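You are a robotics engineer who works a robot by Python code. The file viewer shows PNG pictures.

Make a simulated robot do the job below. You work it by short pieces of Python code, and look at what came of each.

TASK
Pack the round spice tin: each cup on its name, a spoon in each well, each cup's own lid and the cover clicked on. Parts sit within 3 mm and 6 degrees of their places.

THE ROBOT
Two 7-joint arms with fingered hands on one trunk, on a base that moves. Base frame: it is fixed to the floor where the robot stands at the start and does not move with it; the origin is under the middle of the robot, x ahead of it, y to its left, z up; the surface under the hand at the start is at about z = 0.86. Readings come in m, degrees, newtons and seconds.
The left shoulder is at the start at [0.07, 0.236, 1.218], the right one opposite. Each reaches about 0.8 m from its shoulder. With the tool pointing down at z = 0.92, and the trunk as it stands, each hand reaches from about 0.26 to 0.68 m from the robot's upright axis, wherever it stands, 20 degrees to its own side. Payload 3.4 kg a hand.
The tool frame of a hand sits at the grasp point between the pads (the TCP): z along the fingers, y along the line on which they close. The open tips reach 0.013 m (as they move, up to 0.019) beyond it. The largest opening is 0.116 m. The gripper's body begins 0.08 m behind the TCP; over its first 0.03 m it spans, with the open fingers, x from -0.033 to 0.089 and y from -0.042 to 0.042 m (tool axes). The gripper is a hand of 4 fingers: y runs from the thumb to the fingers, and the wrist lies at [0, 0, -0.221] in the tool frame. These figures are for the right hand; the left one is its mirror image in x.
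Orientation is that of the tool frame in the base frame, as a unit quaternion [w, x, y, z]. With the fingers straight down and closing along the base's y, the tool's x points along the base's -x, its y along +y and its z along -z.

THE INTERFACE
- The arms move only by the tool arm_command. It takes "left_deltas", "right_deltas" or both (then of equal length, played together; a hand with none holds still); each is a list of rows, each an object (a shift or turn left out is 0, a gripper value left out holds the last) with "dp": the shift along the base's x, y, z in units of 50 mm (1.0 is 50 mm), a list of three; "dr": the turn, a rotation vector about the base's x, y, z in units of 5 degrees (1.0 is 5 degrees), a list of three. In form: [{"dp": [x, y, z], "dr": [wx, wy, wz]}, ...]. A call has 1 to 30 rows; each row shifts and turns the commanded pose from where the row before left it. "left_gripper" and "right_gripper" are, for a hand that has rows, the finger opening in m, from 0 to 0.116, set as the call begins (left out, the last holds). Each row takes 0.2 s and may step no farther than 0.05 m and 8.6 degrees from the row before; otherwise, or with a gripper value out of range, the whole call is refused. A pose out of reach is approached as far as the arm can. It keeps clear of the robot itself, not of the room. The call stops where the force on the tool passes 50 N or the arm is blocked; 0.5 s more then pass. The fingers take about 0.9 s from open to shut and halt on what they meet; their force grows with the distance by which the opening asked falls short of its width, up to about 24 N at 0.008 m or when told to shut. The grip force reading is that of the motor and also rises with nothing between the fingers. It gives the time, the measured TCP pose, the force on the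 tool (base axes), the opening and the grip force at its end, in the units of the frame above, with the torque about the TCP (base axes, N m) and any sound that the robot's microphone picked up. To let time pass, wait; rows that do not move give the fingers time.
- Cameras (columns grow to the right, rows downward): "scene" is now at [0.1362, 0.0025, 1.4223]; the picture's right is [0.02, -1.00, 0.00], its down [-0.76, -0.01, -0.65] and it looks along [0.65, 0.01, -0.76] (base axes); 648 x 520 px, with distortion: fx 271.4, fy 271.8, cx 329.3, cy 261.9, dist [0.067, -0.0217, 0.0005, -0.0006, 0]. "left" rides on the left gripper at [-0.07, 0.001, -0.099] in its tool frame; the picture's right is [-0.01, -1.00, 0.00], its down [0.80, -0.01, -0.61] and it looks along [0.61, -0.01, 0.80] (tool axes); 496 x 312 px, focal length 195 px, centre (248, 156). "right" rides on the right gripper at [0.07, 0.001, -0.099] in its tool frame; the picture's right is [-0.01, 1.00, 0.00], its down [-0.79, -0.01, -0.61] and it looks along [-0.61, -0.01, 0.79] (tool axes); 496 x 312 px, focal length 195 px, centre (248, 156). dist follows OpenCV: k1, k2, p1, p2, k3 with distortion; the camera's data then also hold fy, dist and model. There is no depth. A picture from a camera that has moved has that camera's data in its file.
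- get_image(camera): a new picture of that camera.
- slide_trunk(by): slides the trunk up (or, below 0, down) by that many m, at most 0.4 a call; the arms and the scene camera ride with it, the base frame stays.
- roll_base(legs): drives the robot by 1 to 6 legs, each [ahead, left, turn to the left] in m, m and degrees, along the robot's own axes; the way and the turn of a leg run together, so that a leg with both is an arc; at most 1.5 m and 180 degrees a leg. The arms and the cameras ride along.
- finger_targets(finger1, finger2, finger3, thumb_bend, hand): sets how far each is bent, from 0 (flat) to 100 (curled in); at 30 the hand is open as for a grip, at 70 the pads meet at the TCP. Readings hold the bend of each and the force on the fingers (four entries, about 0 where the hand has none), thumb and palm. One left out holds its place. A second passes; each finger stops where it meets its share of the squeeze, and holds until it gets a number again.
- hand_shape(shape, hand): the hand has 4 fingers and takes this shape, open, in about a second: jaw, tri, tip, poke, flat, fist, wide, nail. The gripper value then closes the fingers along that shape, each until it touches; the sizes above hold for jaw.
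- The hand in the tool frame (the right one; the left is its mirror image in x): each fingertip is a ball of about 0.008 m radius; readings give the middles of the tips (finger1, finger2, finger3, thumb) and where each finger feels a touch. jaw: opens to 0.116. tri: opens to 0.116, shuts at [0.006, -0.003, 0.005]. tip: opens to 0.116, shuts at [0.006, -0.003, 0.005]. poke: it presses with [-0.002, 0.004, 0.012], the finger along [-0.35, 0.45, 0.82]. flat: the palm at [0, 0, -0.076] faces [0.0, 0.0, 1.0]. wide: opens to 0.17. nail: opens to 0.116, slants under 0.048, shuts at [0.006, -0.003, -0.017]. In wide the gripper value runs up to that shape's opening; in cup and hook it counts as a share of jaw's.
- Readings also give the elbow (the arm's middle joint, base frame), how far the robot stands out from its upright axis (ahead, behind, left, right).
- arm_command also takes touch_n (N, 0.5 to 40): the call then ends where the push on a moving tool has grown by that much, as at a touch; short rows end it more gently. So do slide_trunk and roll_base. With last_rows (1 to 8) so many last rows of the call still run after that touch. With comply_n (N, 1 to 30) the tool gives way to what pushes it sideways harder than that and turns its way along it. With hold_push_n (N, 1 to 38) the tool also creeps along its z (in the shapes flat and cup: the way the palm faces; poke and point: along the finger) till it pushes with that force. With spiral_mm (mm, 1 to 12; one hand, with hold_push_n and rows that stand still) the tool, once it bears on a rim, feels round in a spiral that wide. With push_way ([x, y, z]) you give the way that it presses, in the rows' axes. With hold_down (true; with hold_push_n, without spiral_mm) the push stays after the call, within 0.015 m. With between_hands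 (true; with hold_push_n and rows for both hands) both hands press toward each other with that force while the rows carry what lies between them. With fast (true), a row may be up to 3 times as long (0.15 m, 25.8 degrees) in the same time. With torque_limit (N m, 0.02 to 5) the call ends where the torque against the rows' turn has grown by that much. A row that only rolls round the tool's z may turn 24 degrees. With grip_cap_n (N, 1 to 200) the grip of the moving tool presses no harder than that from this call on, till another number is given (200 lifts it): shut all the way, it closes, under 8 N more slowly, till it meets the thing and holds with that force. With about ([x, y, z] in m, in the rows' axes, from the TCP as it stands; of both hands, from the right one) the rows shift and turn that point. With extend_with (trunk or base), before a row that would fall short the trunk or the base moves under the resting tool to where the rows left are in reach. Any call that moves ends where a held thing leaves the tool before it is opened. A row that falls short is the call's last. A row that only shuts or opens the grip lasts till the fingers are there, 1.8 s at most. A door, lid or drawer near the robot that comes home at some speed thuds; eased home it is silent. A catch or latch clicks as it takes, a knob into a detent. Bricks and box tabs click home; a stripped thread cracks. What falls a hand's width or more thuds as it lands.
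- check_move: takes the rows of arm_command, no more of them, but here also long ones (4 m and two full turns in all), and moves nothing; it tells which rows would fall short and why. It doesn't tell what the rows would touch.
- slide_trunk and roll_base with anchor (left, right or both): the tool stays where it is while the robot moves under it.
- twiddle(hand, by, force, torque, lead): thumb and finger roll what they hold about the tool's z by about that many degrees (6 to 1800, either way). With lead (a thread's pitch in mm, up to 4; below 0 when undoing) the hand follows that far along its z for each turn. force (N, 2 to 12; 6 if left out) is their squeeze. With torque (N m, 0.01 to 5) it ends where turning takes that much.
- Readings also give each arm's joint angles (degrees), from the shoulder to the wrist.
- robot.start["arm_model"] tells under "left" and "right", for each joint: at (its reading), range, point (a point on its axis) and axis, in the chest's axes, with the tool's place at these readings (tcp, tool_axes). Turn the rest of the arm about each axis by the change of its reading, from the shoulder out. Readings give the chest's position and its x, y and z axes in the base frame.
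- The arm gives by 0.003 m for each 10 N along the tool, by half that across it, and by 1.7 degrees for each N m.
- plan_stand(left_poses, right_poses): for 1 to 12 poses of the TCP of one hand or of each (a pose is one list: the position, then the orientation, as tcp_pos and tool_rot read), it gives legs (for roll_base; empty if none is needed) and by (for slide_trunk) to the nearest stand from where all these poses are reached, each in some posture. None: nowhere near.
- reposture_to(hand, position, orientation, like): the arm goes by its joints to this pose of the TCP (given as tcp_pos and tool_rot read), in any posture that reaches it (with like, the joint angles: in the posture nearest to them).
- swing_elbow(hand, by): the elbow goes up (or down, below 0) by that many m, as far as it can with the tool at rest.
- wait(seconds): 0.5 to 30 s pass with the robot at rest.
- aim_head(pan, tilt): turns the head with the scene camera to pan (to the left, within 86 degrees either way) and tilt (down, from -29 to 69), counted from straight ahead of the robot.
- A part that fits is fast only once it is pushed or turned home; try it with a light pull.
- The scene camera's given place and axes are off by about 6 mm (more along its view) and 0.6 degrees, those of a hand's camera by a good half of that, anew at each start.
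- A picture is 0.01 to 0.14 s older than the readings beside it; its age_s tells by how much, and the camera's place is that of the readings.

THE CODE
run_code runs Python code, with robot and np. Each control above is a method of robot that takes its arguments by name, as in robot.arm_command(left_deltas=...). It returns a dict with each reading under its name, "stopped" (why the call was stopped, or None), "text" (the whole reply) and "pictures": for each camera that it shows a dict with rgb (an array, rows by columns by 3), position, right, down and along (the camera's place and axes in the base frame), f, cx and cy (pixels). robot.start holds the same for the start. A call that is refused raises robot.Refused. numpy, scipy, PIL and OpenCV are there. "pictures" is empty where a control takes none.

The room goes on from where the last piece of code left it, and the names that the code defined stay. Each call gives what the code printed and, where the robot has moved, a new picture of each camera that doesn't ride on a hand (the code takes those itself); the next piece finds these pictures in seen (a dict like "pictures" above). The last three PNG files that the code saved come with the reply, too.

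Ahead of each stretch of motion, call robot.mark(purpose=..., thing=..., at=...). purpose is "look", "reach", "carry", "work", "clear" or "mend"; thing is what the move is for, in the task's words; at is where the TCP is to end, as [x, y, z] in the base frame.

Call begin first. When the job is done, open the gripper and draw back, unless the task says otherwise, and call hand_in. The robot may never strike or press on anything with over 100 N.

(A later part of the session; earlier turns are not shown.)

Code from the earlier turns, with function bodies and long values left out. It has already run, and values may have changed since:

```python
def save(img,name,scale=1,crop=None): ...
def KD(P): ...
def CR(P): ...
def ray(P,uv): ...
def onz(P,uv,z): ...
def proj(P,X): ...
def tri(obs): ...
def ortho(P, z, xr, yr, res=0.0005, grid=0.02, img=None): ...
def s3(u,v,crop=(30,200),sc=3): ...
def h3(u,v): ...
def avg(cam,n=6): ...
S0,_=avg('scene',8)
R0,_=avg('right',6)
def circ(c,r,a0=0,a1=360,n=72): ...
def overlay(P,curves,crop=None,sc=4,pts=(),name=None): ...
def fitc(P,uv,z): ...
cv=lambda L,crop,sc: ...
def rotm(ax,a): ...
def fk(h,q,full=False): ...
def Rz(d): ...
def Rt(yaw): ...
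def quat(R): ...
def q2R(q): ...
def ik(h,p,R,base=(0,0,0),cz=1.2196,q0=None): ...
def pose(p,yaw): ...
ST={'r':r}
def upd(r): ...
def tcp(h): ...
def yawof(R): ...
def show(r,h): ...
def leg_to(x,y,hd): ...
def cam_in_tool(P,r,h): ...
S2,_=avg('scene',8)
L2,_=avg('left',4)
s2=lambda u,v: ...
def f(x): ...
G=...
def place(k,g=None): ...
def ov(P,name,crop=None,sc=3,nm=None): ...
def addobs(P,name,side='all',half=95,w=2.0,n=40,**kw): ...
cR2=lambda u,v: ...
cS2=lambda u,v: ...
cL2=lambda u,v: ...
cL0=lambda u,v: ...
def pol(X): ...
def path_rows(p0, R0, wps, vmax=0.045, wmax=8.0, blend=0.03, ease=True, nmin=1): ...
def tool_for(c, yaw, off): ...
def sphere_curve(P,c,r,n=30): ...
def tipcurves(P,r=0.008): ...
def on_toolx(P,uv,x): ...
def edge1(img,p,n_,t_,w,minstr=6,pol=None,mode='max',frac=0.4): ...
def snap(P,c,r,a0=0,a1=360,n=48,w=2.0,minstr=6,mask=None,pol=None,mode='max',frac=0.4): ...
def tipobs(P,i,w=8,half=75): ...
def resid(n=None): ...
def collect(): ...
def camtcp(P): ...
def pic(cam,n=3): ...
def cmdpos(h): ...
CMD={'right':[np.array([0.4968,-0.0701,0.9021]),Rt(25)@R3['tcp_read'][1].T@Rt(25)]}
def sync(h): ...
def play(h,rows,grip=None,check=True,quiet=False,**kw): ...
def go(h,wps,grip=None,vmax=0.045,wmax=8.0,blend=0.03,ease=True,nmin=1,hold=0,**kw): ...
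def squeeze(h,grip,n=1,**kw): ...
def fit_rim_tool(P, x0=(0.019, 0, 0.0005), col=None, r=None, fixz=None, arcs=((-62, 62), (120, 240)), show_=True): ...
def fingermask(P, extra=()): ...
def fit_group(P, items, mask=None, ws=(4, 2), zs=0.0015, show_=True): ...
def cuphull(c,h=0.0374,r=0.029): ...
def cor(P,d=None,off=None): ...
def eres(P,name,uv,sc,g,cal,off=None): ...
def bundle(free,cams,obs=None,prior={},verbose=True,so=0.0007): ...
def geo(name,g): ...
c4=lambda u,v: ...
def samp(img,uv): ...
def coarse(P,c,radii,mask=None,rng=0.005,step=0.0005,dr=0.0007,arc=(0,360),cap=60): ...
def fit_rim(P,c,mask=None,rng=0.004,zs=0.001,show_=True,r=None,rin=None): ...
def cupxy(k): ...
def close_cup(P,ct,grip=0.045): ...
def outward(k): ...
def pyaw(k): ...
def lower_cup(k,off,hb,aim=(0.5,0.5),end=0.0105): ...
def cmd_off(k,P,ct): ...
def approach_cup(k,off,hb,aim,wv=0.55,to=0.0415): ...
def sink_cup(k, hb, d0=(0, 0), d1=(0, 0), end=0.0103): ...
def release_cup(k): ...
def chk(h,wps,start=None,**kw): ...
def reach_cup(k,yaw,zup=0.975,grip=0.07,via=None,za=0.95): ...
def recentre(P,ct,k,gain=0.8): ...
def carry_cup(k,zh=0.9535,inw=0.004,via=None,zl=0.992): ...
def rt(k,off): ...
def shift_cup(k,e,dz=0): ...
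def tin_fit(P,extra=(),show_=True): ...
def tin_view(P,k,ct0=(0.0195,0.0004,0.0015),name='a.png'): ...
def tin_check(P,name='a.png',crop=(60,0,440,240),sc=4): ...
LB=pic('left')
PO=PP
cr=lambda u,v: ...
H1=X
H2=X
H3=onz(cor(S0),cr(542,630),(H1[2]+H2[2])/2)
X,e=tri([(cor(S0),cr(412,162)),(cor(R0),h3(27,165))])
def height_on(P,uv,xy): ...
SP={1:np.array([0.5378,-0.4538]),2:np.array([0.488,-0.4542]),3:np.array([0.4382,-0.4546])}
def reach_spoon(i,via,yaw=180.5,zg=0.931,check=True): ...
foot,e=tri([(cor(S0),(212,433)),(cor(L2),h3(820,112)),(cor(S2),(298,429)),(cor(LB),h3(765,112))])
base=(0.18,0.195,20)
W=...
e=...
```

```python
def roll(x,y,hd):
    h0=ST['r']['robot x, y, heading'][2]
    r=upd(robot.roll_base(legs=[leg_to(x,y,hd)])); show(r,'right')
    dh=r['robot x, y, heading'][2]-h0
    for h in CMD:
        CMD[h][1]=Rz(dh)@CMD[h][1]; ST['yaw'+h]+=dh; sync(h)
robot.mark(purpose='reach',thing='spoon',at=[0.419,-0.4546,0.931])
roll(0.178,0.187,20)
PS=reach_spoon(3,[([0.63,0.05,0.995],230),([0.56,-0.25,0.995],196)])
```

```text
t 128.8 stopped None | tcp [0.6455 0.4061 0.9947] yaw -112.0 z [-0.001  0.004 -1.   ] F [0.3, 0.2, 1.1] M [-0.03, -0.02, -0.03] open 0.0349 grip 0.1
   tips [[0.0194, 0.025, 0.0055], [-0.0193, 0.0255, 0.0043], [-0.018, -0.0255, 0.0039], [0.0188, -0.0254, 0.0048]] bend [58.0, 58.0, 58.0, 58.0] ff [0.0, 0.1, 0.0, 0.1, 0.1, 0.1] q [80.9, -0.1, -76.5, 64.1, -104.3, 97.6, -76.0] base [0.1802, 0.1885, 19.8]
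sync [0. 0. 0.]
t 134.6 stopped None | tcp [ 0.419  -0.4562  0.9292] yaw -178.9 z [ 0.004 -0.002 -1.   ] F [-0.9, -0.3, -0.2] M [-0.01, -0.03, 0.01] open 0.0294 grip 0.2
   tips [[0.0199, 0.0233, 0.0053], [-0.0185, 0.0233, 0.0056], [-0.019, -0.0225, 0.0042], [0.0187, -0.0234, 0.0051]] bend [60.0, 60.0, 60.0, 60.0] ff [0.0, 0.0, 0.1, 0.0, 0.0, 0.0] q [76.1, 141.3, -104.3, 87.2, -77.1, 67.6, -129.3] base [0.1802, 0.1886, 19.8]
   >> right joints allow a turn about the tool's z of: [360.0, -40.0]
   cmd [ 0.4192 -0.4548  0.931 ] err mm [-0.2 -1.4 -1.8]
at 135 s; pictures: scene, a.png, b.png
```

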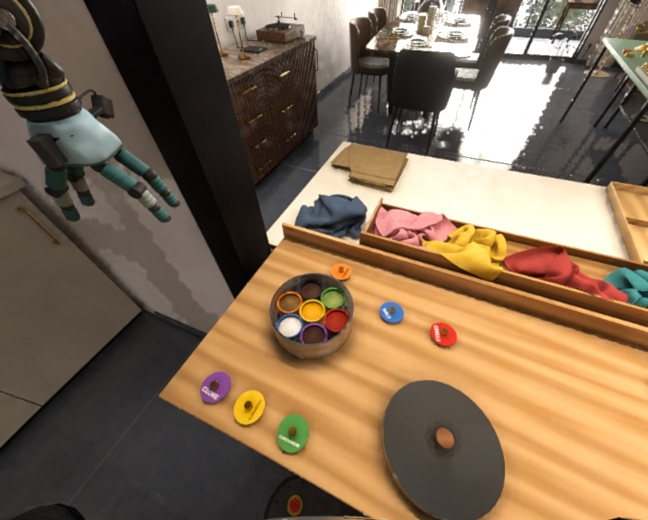

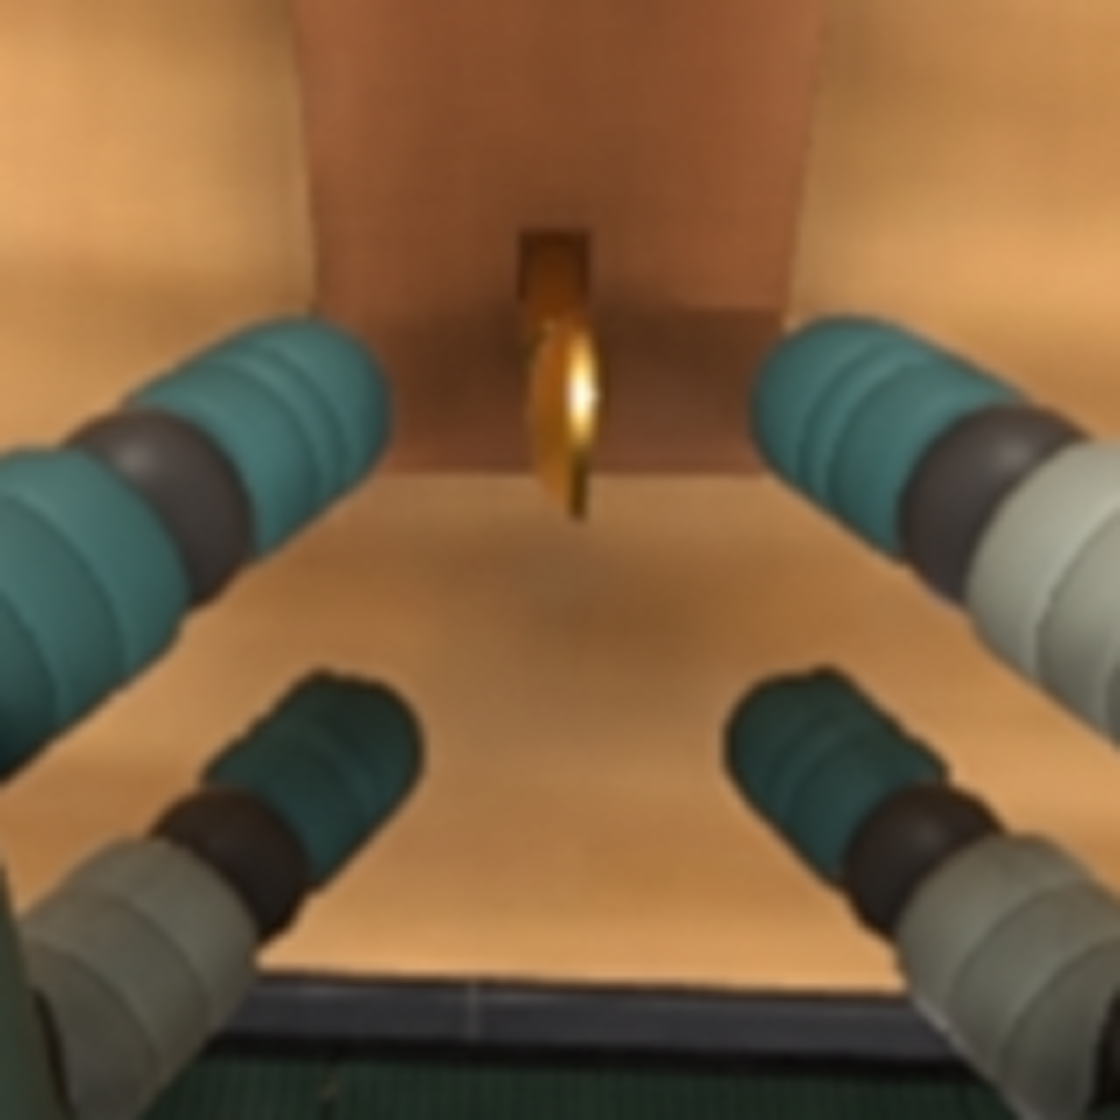

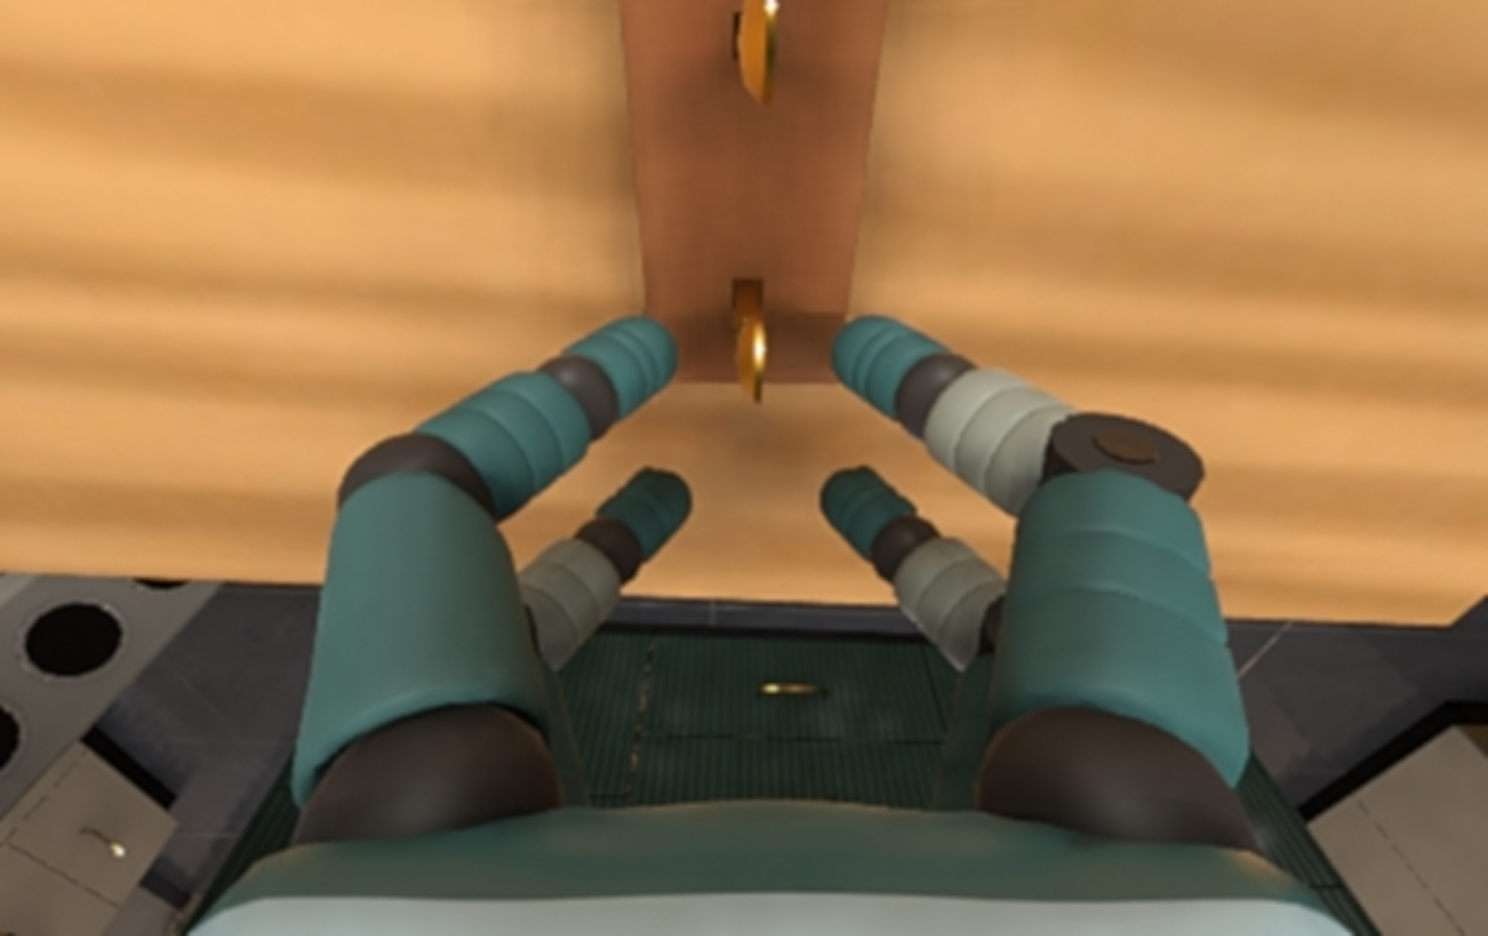

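```python
c7=lambda u,v:s3(u,v,(170,60),7)
p,R=PS['tcp']; Q=cor(PS)
Xh=onz(Q,c7(555,266),0.892); print('hole',Xh,R.T@(Xh-p),'width',np.linalg.norm(onz(Q,c7(519,235),0.892)-onz(Q,c7(591,235),0.892)))
for uv in ((565,318),(565,415),(578,520)):
    X=on_toolx(PS,c7(*uv),(R.T@(Xh-p))[0]); print(uv,'tool',X,'world',p+R@X)
X,e=tri([(Q,c7(565,415)),(cor(S0),cr(650,548))]); print(X,e,R.T@(X-p))
def ellipsoid_curves(c,R,ax):
    t=np.linspace(0,2*np.pi,40); return [c+np.c_[ax[0]*np.cos(t),0*t,ax[2]*np.sin(t)]@R.T]
c=np.r_[Xh[:2],0.9255]
overlay(Q,ellipsoid_curves(c,R,(0.0085,0,0.0125))+[circ(np.r_[Xh[:2],z],0.0028,n=16) for z in (0.892,0.903)]+tipcurves(PS),(215,75,290,150),14,name='a.png')
```

```text
hole [ 0.4386 -0.4544  0.892 ] [ 0.0191 -0.0014  0.0375] width 0.007300796196850351
(565, 318) tool [ 0.0191 -0.0004  0.0242] world [ 0.4386 -0.4554  0.9052]
(565, 415) tool [ 0.0191 -0.0005  0.0042] world [ 0.4385 -0.4552  0.9253]
(578, 520) tool [ 0.0191  0.0004 -0.0126] world [ 0.4385 -0.4561  0.9421]
[ 0.4385 -0.4555  0.9259] [0.0004, 0.0004] [ 0.0191 -0.0002  0.0035]
at 135 s; pictures: a.png
```

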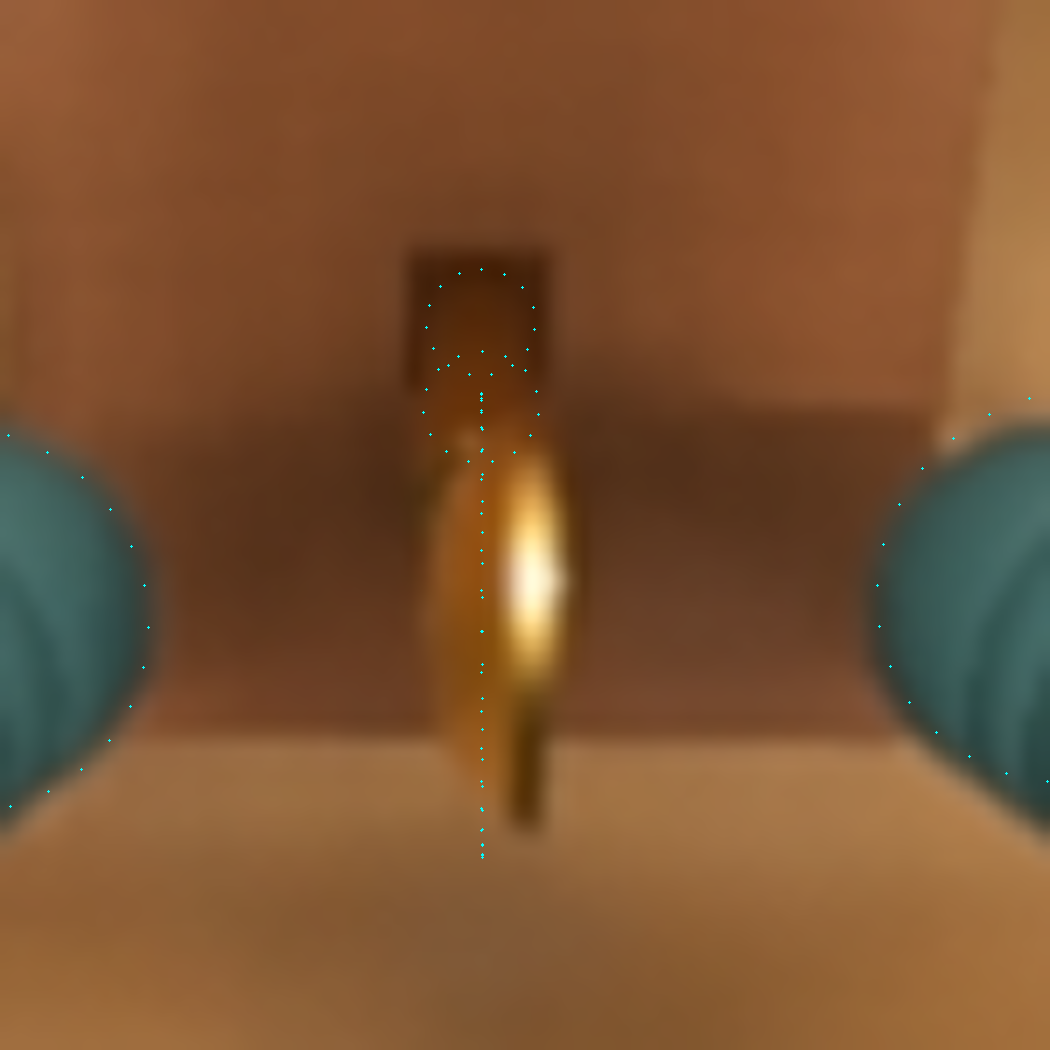

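```python
r=play('right',[{'dp':[0,0,0.0008/0.05]}]+[{'dp':[0,0,0]}]*4,0.0,grip_cap_n=10,check=False)
P=pic('right',4); save(P['rgb'],'a.png',12,(210,70,295,160))
```

```text
t 136.7 stopped None | tcp [ 0.4175 -0.4565  0.9309] yaw -178.9 z [ 0.004  0.    -1.   ] F [0.0, 0.0, 0.5] M [0.0, 0.04, -0.01] open 0.0017 grip 9.8
   tips [[0.0189, 0.0083, 0.0041], [-0.0184, 0.0041, 0.0041], [-0.0182, -0.0076, 0.0038], [0.0188, -0.0075, 0.0042]] bend [70.0, 72.0, 71.0, 73.0] ff [8.8, 0.0, 0.1, 0.1, 9.0, 0.1] q [76.0, 141.3, -104.1, 87.1, -76.9, 67.9, -129.4] base [0.1802, 0.1886, 19.8]
   >> left_mean force: [0.11, -0.12, 0.04]
   >> right_mean force: [-0.25, 0.26, 0.14]
   >> right_touch: [[0.0185, 0.0032, 0.0042], -, -, [0.0195, -0.0011, 0.0042]]
   >> right joints allow a turn about the tool's z of: [360.0, -40.0]
   cmd [ 0.4192 -0.4548  0.9318] err mm [-1.7 -1.7 -0.9]
at 137 s; pictures: scene, a.png
```

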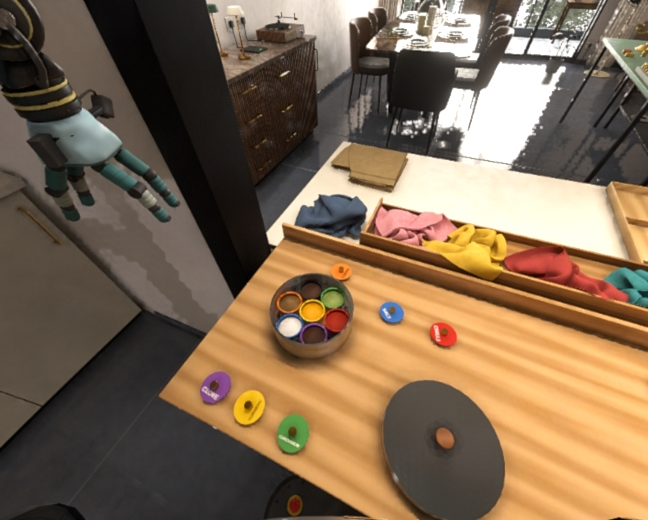

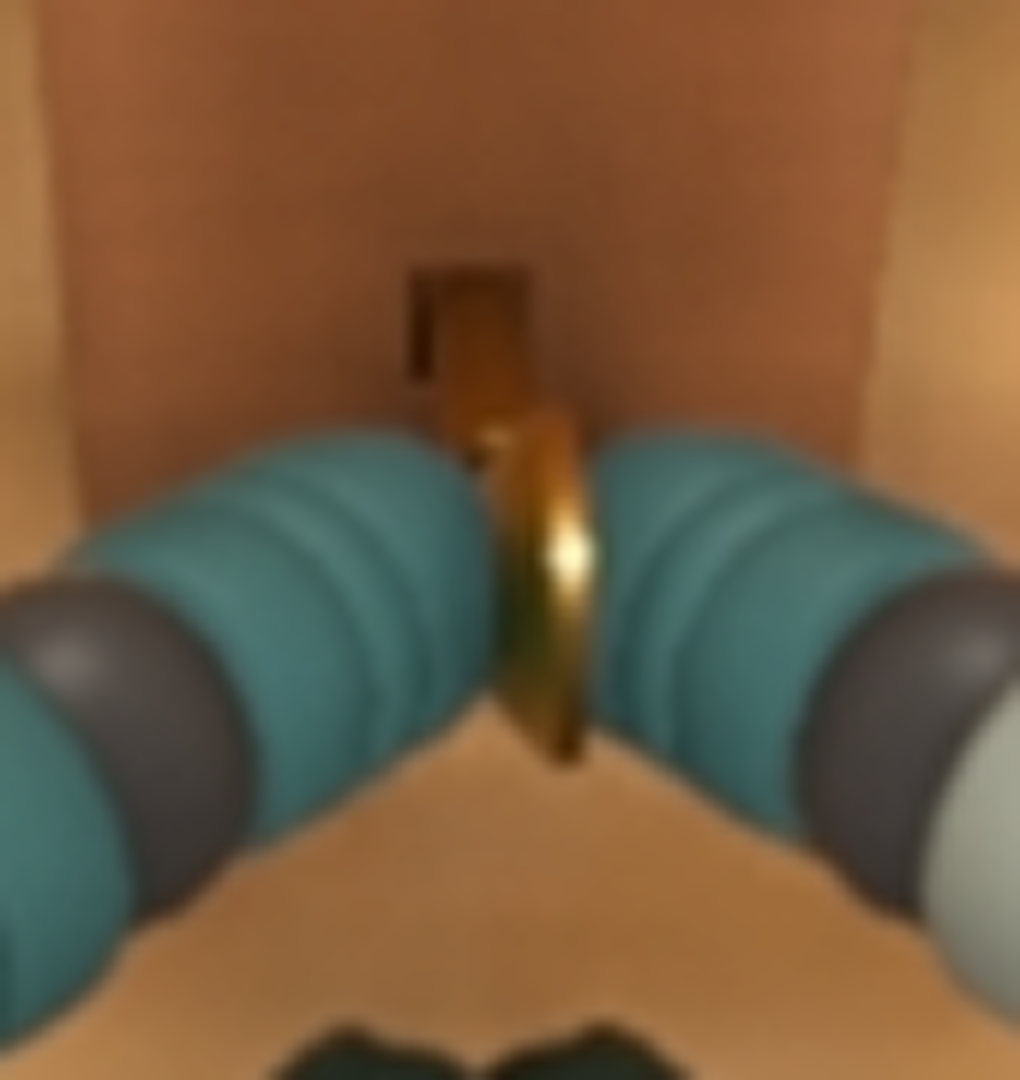

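```python
def well(a): return np.array([G['tx'],G['ty']])+0.0741*np.array([np.cos(np.radians(a+G['th']-27)),np.sin(np.radians(a+G['th']-27))])
ZW=0.9035
def carry_spoon(a,yaw,via,zh=0.978,dy=0.0):
    print('sync',sync('right')); p0=CMD['right'][0].copy(); y0=ST['yawright']
    pt=tool_for(well(a),yaw,[0.019,0.0005])
    robot.mark(purpose='carry',thing='spoon',at=[*pt,0.925])
    rows1=[{'dp':[0,dy/0.05,0.004/0.05]},{'dp':[0,0,0.008/0.05]},{'dp':[0,0,0.012/0.05]},{'dp':[0,0,0.016/0.05]}]
    p1=p0+[0,dy,0.04]; ST['yaw']=y0
    rows2,end=path_rows(p1,CMD['right'][1],[([p1[0],p1[1],1.0],y0)]+via+[([*pt,1.016],yaw),([*pt,zh],yaw)],vmax=0.048,wmax=8.3,blend=0.03)
    r=play('right',rows1+rows2); ST['yawright']=end[3]
    P=pic('right',4); save(P['rgb'],'a.png',9,(180,30,320,150)); return P
P=carry_spoon(297,117.2,[([0.56,-0.25,1.005],168),([0.62,0.05,1.012],140)],dy=0.0012)
S=pic('scene',8); L=pic('left',4)
u=proj(cor(S),np.r_[well(297),0.94])[0].round().astype(int); cS=(u[0]-35,u[1]-35,u[0]+35,u[1]+35); save(S['rgb'],'b.png',14,cS)
u=proj(cor(L),np.r_[well(297),0.94])[0].round().astype(int); print(u,cS)
cL=(max(0,u[0]-35),max(0,u[1]-35),min(496,u[0]+35),u[1]+35); save(L['rgb'],'c.png',14,cL); print(cL)
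```

```text
sync [-0.0006 -0.0005 -0.0001]
t 142.9 stopped None | tcp [0.6113 0.3356 0.9768] yaw 117.9 z [ 0.002 -0.004 -1.   ] F [-0.1, -0.1, 1.0] M [-0.02, -0.03, -0.01] open 0.0018 grip 10.0
   tips [[0.0189, 0.0083, 0.0041], [-0.0184, 0.0041, 0.0041], [-0.0182, -0.0076, 0.0038], [0.0188, -0.0075, 0.0042]] bend [70.0, 72.0, 71.0, 73.0] ff [8.2, 0.0, 0.0, 0.0, 8.2, 0.0] q [78.3, 16.6, -80.0, 91.0, -101.3, 96.7, 64.7] base [0.1802, 0.1886, 19.8]
   >> right_touch: [[0.0188, 0.0031, 0.0038], -, -, [0.0194, -0.0016, 0.0036]]
   >> right joints allow a turn about the tool's z of: [110.0, -230.0]
   cmd [0.6099 0.3354 0.978 ] err mm [ 1.4  0.2 -1.2]
[470  76] (np.int64(311), np.int64(264), np.int64(381), np.int64(334))
(np.int64(435), np.int64(41), 496, np.int64(111))
at 143 s; pictures: scene, a.png, b.png, c.png
```

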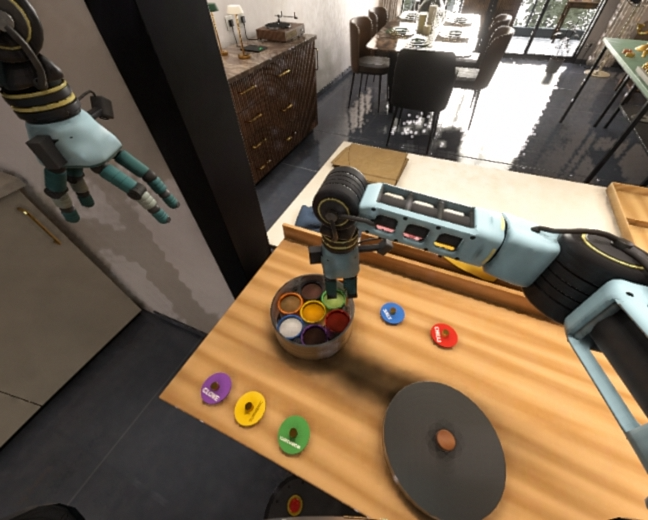

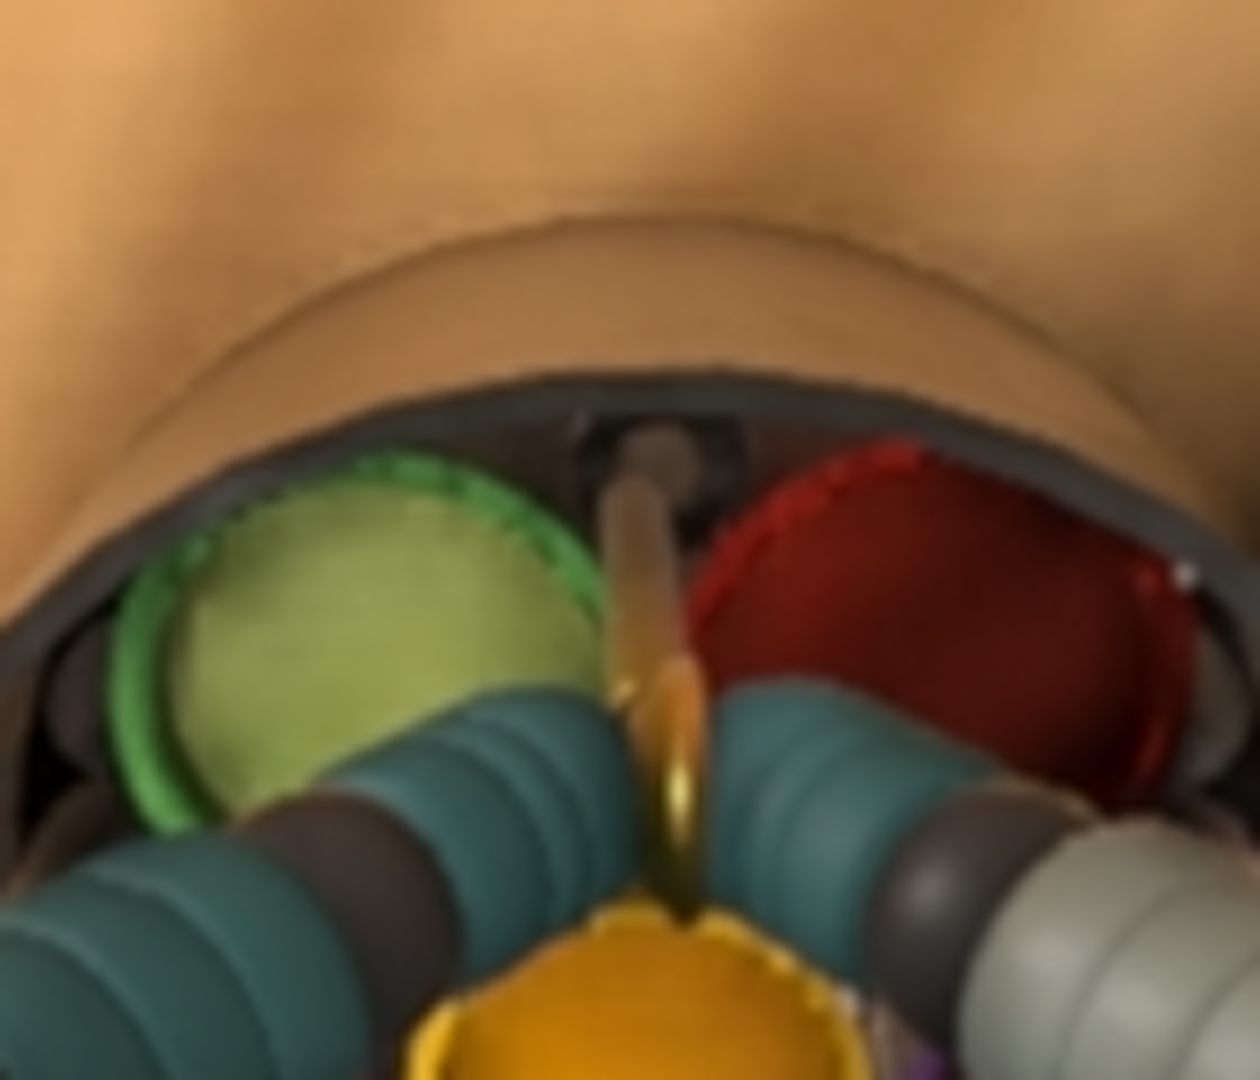

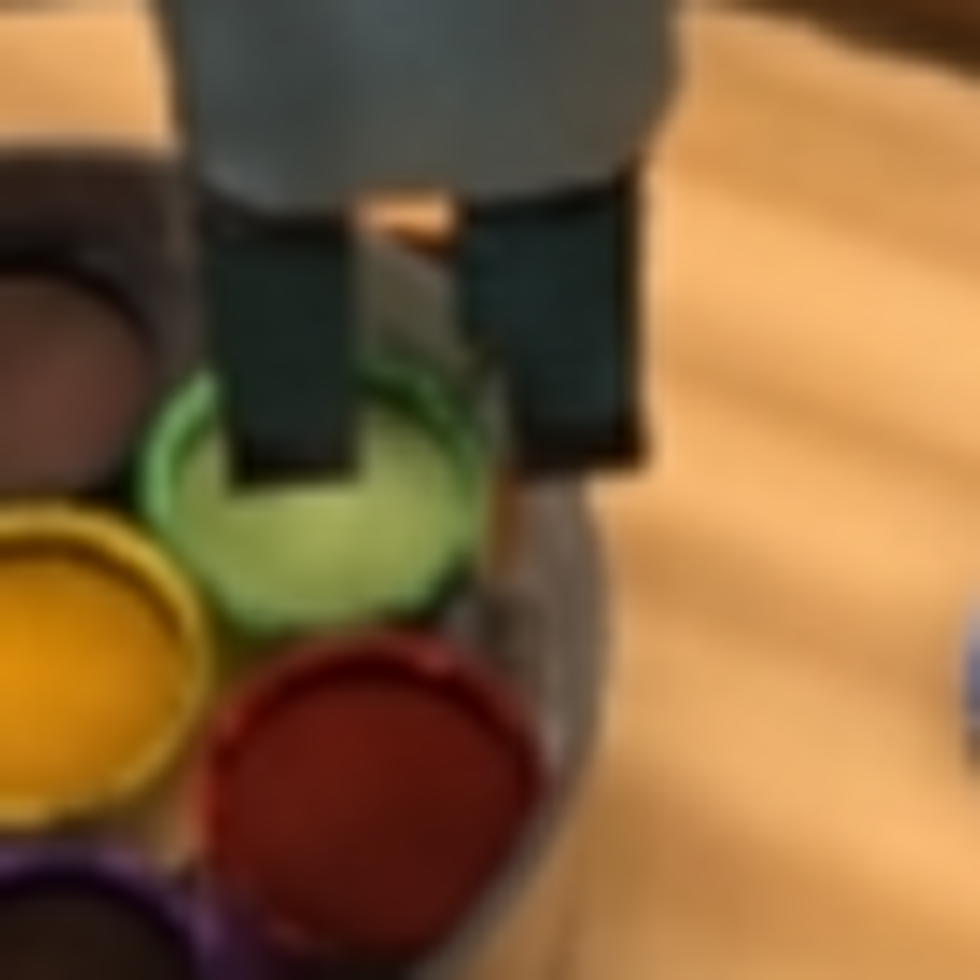

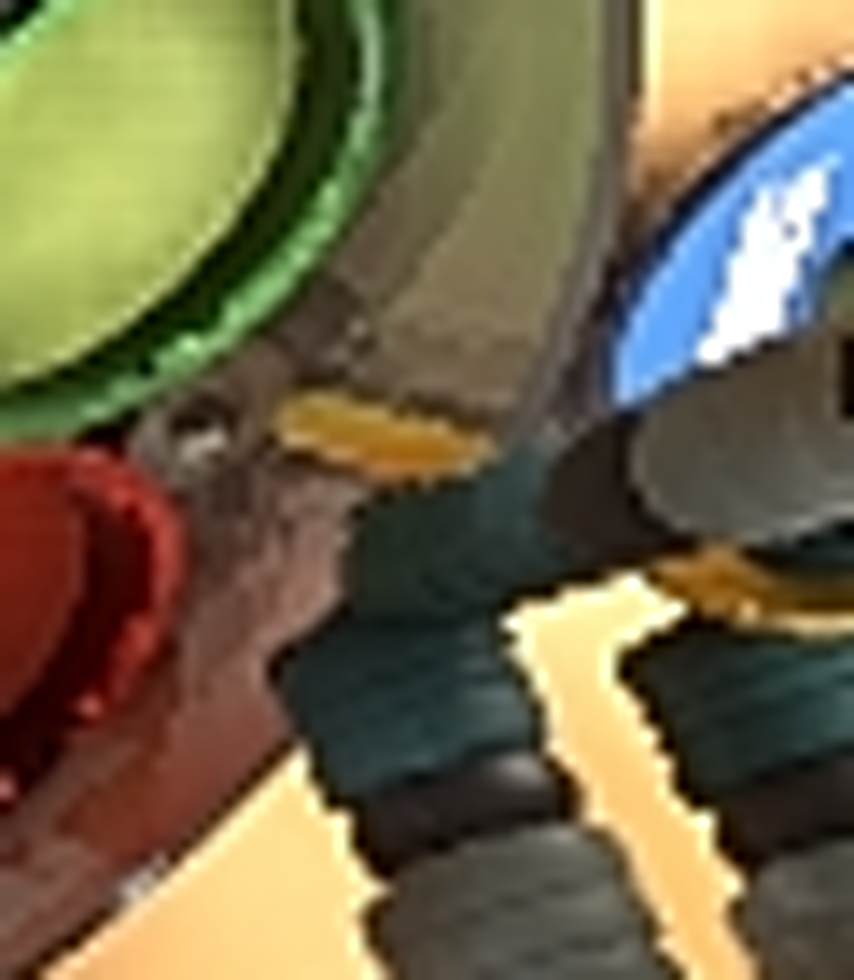

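```python
c9=lambda u,v:s3(u,v,(180,30),9); cl=lambda u,v:s3(u,v,cL[:2],14); cs_=lambda u,v:s3(u,v,cS[:2],14)
p,R=P['tcp']; d,_,_=tin_fit(P)
Xt,e=tri([(cor(P),c9(631,505)),(cor(L),cl(297,417))]); print('end',Xt,e,'tool',R.T@(Xt-p))
Xw,e=tri([(cor(P),c9(660,460)),(cor(L),cl(200,432))]); print('well',Xw,e,'tool',R.T@(Xw-p),'model',well(297)+d[:2],ZW+d[2])
Xt2,e=tri([(cor(P),c9(631,505)),(cor(S),cs_(500,575))]); print('end (scene)',Xt2,e,'tool',R.T@(Xt2-p))
print('well on z',onz(cor(P),c9(660,460),ZW+d[2]))
for uv in ((648,650),(676,790)): print(on_toolx(P,c9(*uv),0.019))
cur=[circ(np.r_[well(297)+d[:2],ZW+d[2]],r_,n=30) for r_ in (0.009,0.0045)]+[circ(Xt,0.0027,n=16)]
overlay(cor(P),cur,(225,60,280,135),16,name='a.png')
```

```text
shift mm [ 0.89 -1.14 -0.6 ] [(107, -0.01, 0.11)]
end [0.621  0.3185 0.9123] [0.0008, 0.0008] tool [ 0.0186 -0.      0.0645]
well [0.6179 0.3165 0.9007] [0.0017, 0.0017] tool [0.019  0.0037 0.0761] model [0.619  0.3171] 0.9029003664897716
end (scene) [0.622  0.3185 0.9136] [0.0002, 0.0002] tool [ 0.0191 -0.0009  0.0632]
well on z [0.6199 0.3162 0.9029]
[0.019  0.0005 0.03  ]
[0.019  0.0021 0.0064]
at 143 s; pictures: a.png
```

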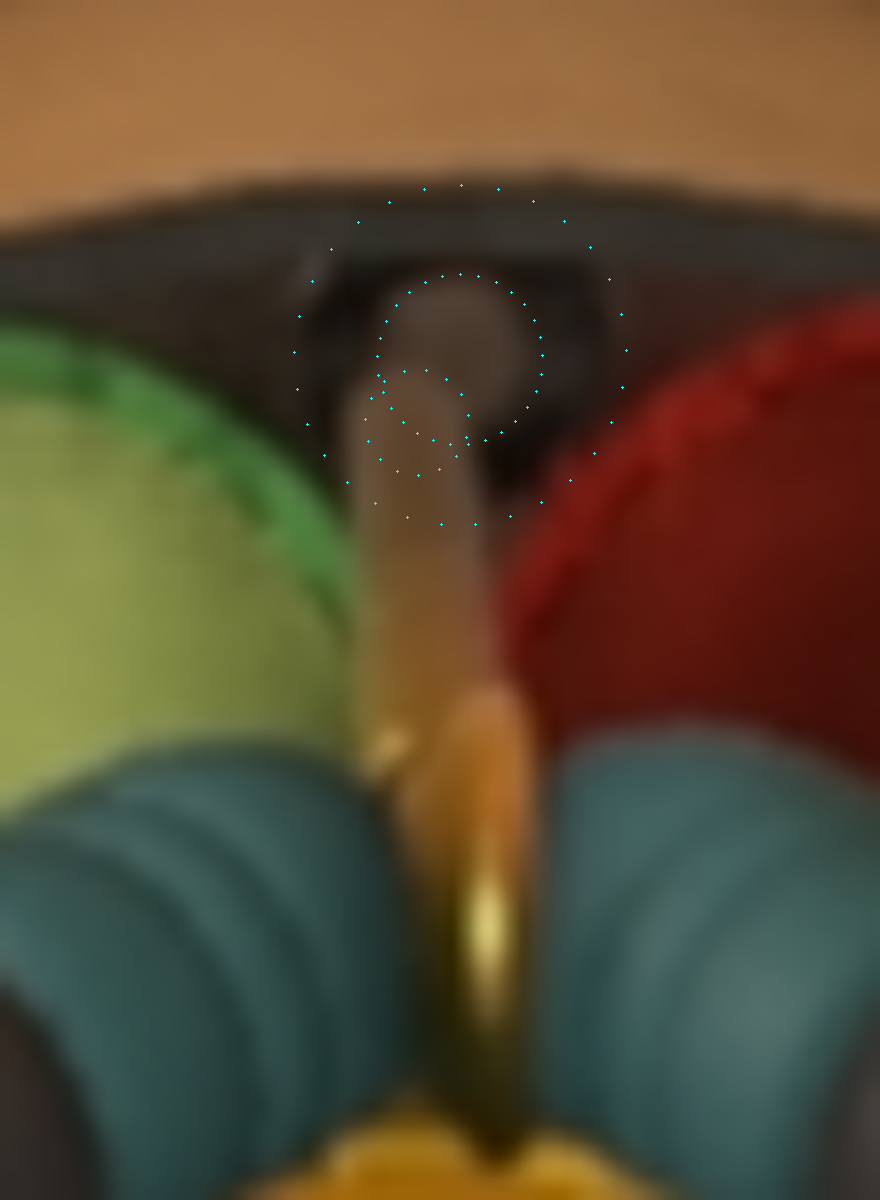

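```python
ET=np.array([0.0191,-0.0009,0.0635])
def spoon_view(a,ET,name='a.png'):
    P=pic('right',4); p,R=P['tcp']; d,_,_=tin_fit(P); X=p+R@ET; Wc=np.r_[well(a),ZW]+d
    off=X-Wc; print('end-well mm',(off*1000).round(1),'in tool',(R.T@off*1000).round(1))
    u=proj(cor(P),X)[0].round().astype(int); crop=(u[0]-28,u[1]-28,u[0]+28,u[1]+45)
    overlay(cor(P),[circ(Wc,r_,n=30) for r_ in (0.009,0.0045)]+[circ(X,0.0027,n=16)],crop,14,name=name); print('crop',crop)
    return P,off,crop
off=Xt2-np.r_[well(297),ZW]-d
p0=CMD['right'][0].copy(); yaw=ST['yawright']
r=go('right',[(p0+[-off[0]*0.85,-off[1]*0.85,-(off[2]-0.003)],yaw)],vmax=0.005,ease=False)
P,off,crop=spoon_view(297,ET)
```

```text
t 143.8 stopped None | tcp [0.609  0.3345 0.9707] yaw 117.8 z [ 0.001 -0.005 -1.   ] F [0.7, 0.2, -0.4] M [0.03, 0.02, 0.01] open 0.0018 grip 9.7
   tips [[0.0189, 0.0083, 0.0041], [-0.0184, 0.0041, 0.0041], [-0.0182, -0.0076, 0.0038], [0.0188, -0.0075, 0.0042]] bend [70.0, 72.0, 71.0, 73.0] ff [8.1, 0.1, 0.0, 0.1, 8.3, 0.0] q [77.6, 16.9, -80.6, 91.8, -101.9, 96.1, 65.2] base [0.1802, 0.1886, 19.8]
   >> right_touch: [[0.0191, 0.0028, 0.0037], -, -, [0.0186, -0.0019, 0.0039]]
   >> right joints allow a turn about the tool's z of: [110.0, -230.0]
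   cmd [0.6074 0.3342 0.9703] err mm [1.6 0.3 0.4]
shift mm [ 1.27 -0.3   2.71] [(108, -0.01, 0.11)]
end-well mm [-0.2 -0.2  3. ] in tool [ 0.1  0.2 -3. ]
crop (np.int64(221), np.int64(58), np.int64(277), np.int64(131))
at 144 s; pictures: scene, a.png
```

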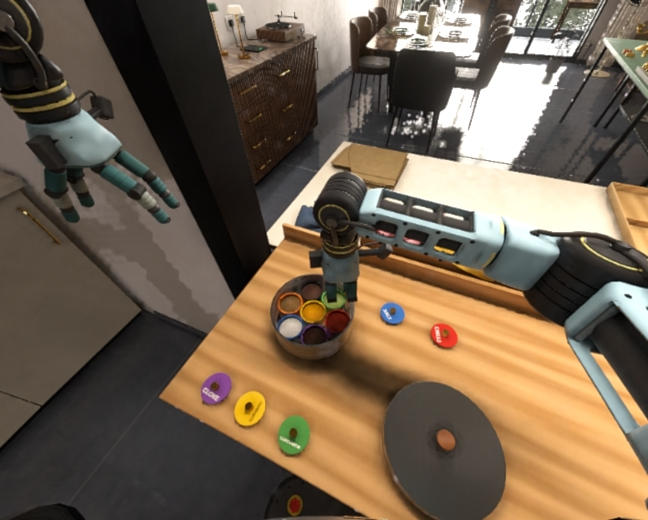

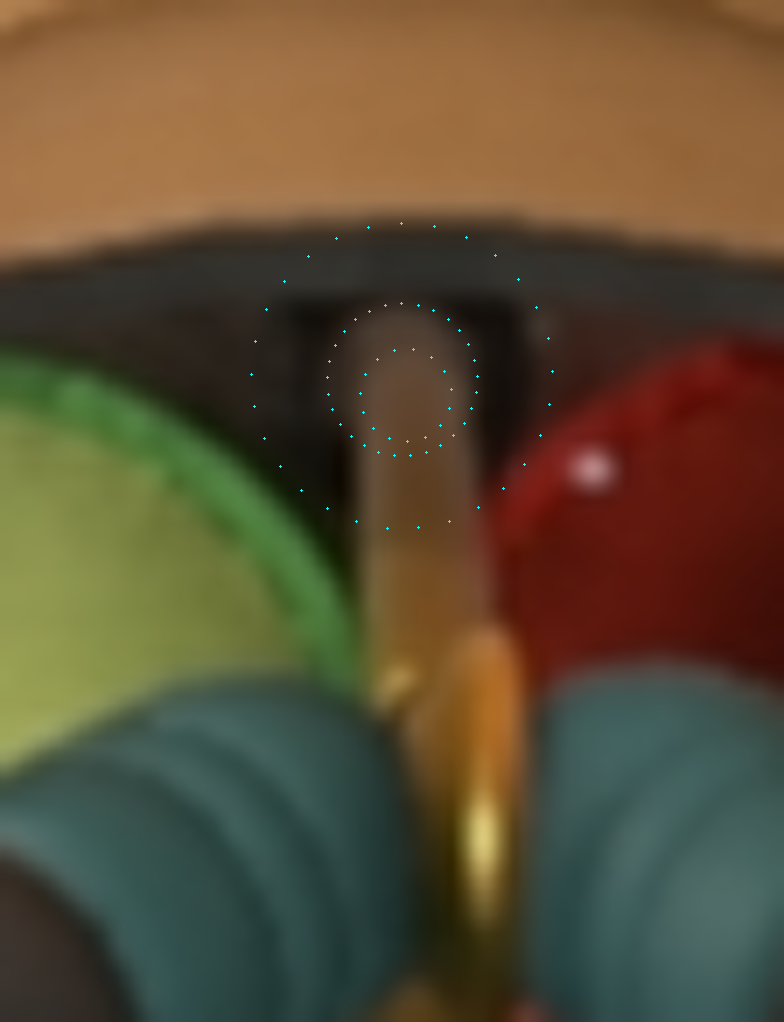

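```python
def sink_spoon(off,dyt=0.0,dxt=0.0,depth=0.040,g=0.8):
    R=CMD['right'][1]; lat=R@np.array([dxt,dyt,0]); tot=off[2]+depth
    rows=[{'dp':(np.r_[-g*off[:2],-0.001]/0.05).tolist()}]; n=int(np.ceil((tot-0.001)/0.0045))
    for i in range(n): rows.append({'dp':((lat/(n-2)*(i>=2)+[0,0,-(tot-0.001)/n])/0.05).tolist()})
    r=play('right',rows,touch_n=3.5)
    P=pic('right',4); save(P['rgb'],'a.png',9,(180,50,320,170)); d,_,_=tin_fit(P); p,R=P['tcp']; print('end above floor mm',((p+R@ET)[2]-d[2]-G['zf'])*1000); return P
P=sink_spoon(off,dyt=-0.0012)
```

```text
resync [-0.0008  0.0005  0.0002]
t 146.4 stopped None | tcp [0.6097 0.3351 0.9288] yaw 117.9 z [-0.    -0.004 -1.   ] F [-0.8, -0.3, 2.9] M [-0.01, -0.03, 0.03] open 0.0018 grip 9.4
   tips [[0.0189, 0.0083, 0.0041], [-0.0184, 0.0041, 0.0041], [-0.0182, -0.0076, 0.0038], [0.0188, -0.0075, 0.0042]] bend [70.0, 72.0, 71.0, 73.0] ff [8.6, 0.1, 0.0, 0.0, 8.7, 0.0] q [74.3, 16.6, -83.5, 89.9, -105.2, 91.9, 64.2] base [0.1802, 0.1886, 19.8]
   >> right_touch: [[0.019, 0.0032, 0.0034], -, -, [0.02, -0.0015, 0.003]]
   >> right joints allow a turn about the tool's z of: [110.0, -230.0]
   cmd [0.6078 0.3354 0.9275] err mm [ 1.9 -0.3  1.2]
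shift mm [ 0.35 -0.06  1.71] [(89, -0.01, 0.18)]
end above floor mm -0.06908837251196065
at 146 s; pictures: scene, a.png
```

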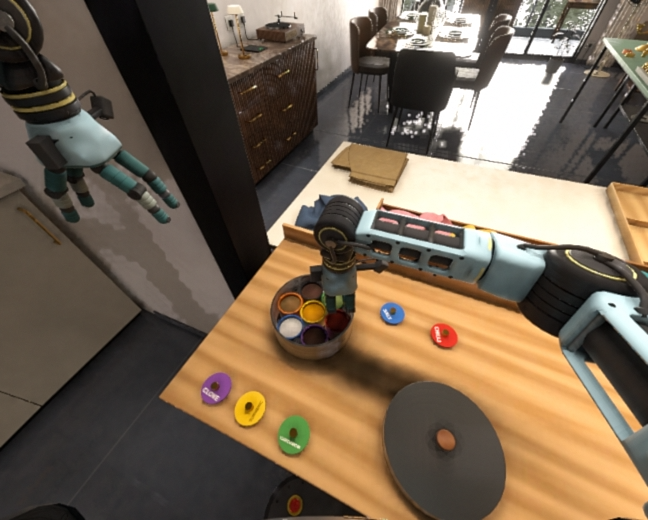

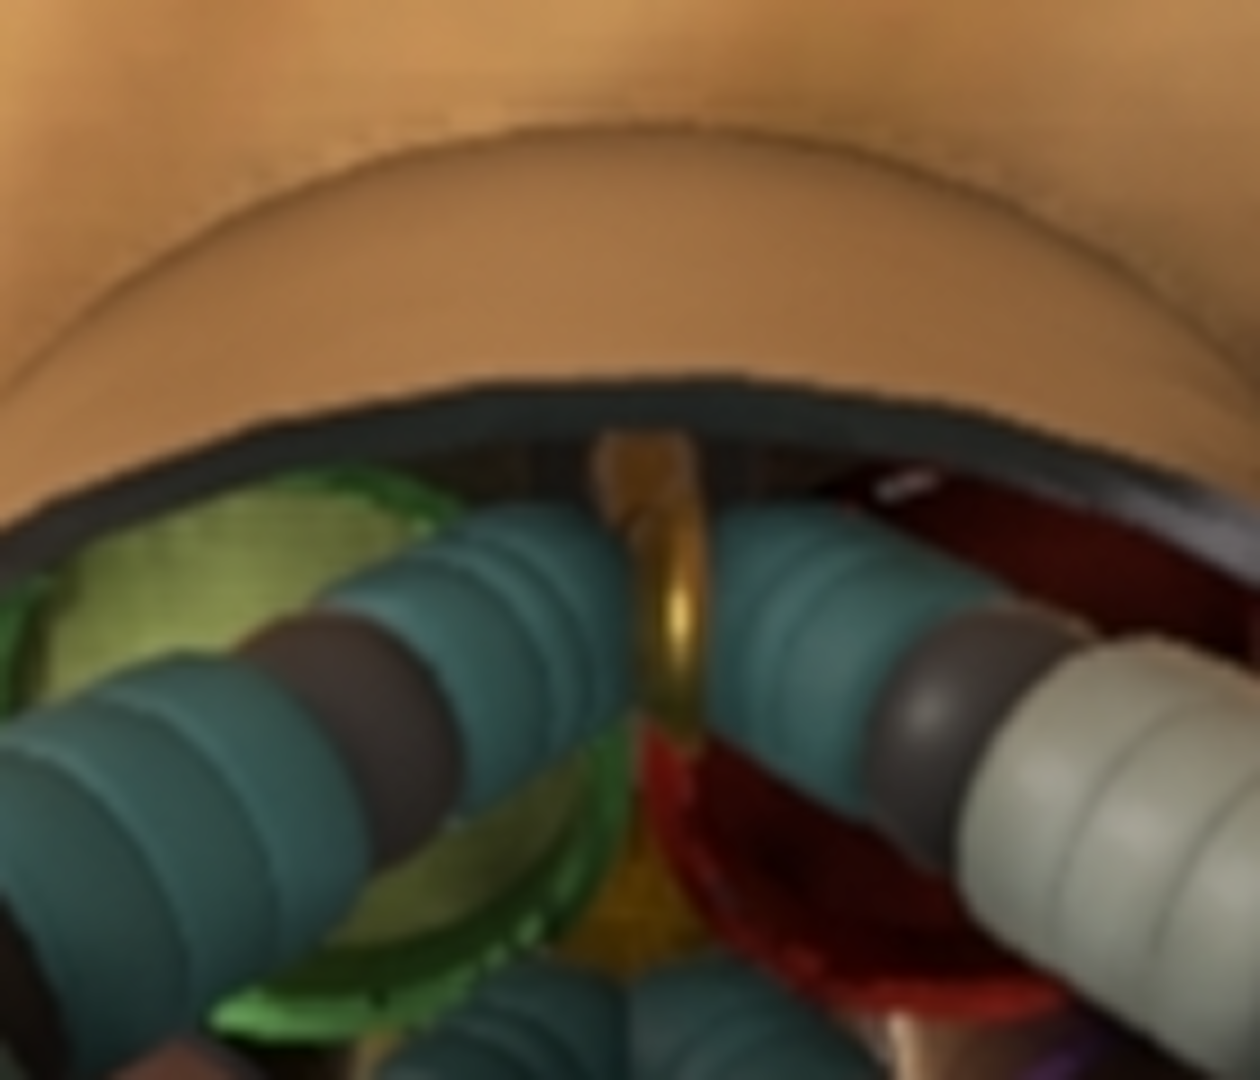

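```python
def release_spoon():
    robot.mark(purpose='clear',thing='spoon',at=[*CMD['right'][0][:2],0.99])
    r=play('right',[{'dp':[0,0,0.0012/0.05]},{'dp':[0,0,0]}],0.022,check=False)
    P=pic('right',4); save(P['rgb'],'c.png',9,(180,50,320,170))
def reach_spoon(i,via,yaw=180.5,zg=0.9315,check=True):
    print('sync',sync('right')); p0=CMD['right'][0].copy(); y0=ST['yawright']
    pt=tool_for(SP[i],yaw,[0.019,0])
    robot.mark(purpose='reach',thing='spoon',at=[*pt,zg])
    r=go('right',[([p0[0],p0[1],0.99],y0)]+via+[([*pt,0.99],yaw),([*pt,zg],yaw)],blend=0.03,vmax=0.048,wmax=8.3,check=check)
    if check=='only': return
    P=pic('right',4); p,R=P['tcp']
    overlay(cor(P),tipcurves(P)+[circ(np.r_[SP[i],0.892],0.0036,n=5,a0=45,a1=405)],(215,75,290,150),14,name='a.png'); return P
SP[2]=np.array([0.4884,-0.4548]);SP[1]=np.array([0.5383,-0.4546])
release_spoon()
PS=reach_spoon(2,[([0.62,0.05,0.99],138),([0.58,-0.25,0.99],165)])
```

```text
t 147.4 stopped None | tcp [0.609  0.3362 0.9292] yaw 117.9 z [-0.    -0.004 -1.   ] F [0.0, -0.3, 0.6] M [0.02, -0.02, 0.03] open 0.022 grip 0.1
   tips [[0.019, 0.0188, 0.0036], [-0.019, 0.0181, 0.005], [-0.0187, -0.0188, 0.0043], [0.0194, -0.0191, 0.0037]] bend [63.0, 63.0, 63.0, 62.0] ff [0.1, 0.1, 0.0, 0.0, 0.1, 0.1] q [74.2, 16.5, -83.5, 89.9, -105.3, 91.8, 64.2] base [0.1802, 0.1886, 19.8]
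   >> right joints allow a turn about the tool's z of: [110.0, -230.0]
   cmd [0.6078 0.3354 0.9287] err mm [1.2 0.8 0.5]
sync [ 0.0002  0.     -0.0001]
t 153.0 stopped None | tcp [ 0.4718 -0.4557  0.9322] yaw -179.1 z [ 0.004 -0.002 -1.   ] F [0.1, 0.9, 0.7] M [-0.01, 0.0, 0.0] open 0.0225 grip 0.1
   tips [[0.019, 0.0188, 0.0036], [-0.0196, 0.0186, 0.0054], [-0.0197, -0.0189, 0.0038], [0.0188, -0.0193, 0.0039]] bend [63.0, 62.0, 63.0, 63.0] ff [0.0, 0.1, 0.0, 0.0, 0.0, 0.0] q [83.1, 134.4, -102.0, 83.3, -83.0, 73.5, -123.8] base [0.1802, 0.1886, 19.8]
   >> right joints allow a turn about the tool's z of: [360.0, -40.0]
   cmd [ 0.4694 -0.455   0.9315] err mm [ 2.4 -0.7  0.7]
at 153 s; pictures: scene, c.png, a.png
```

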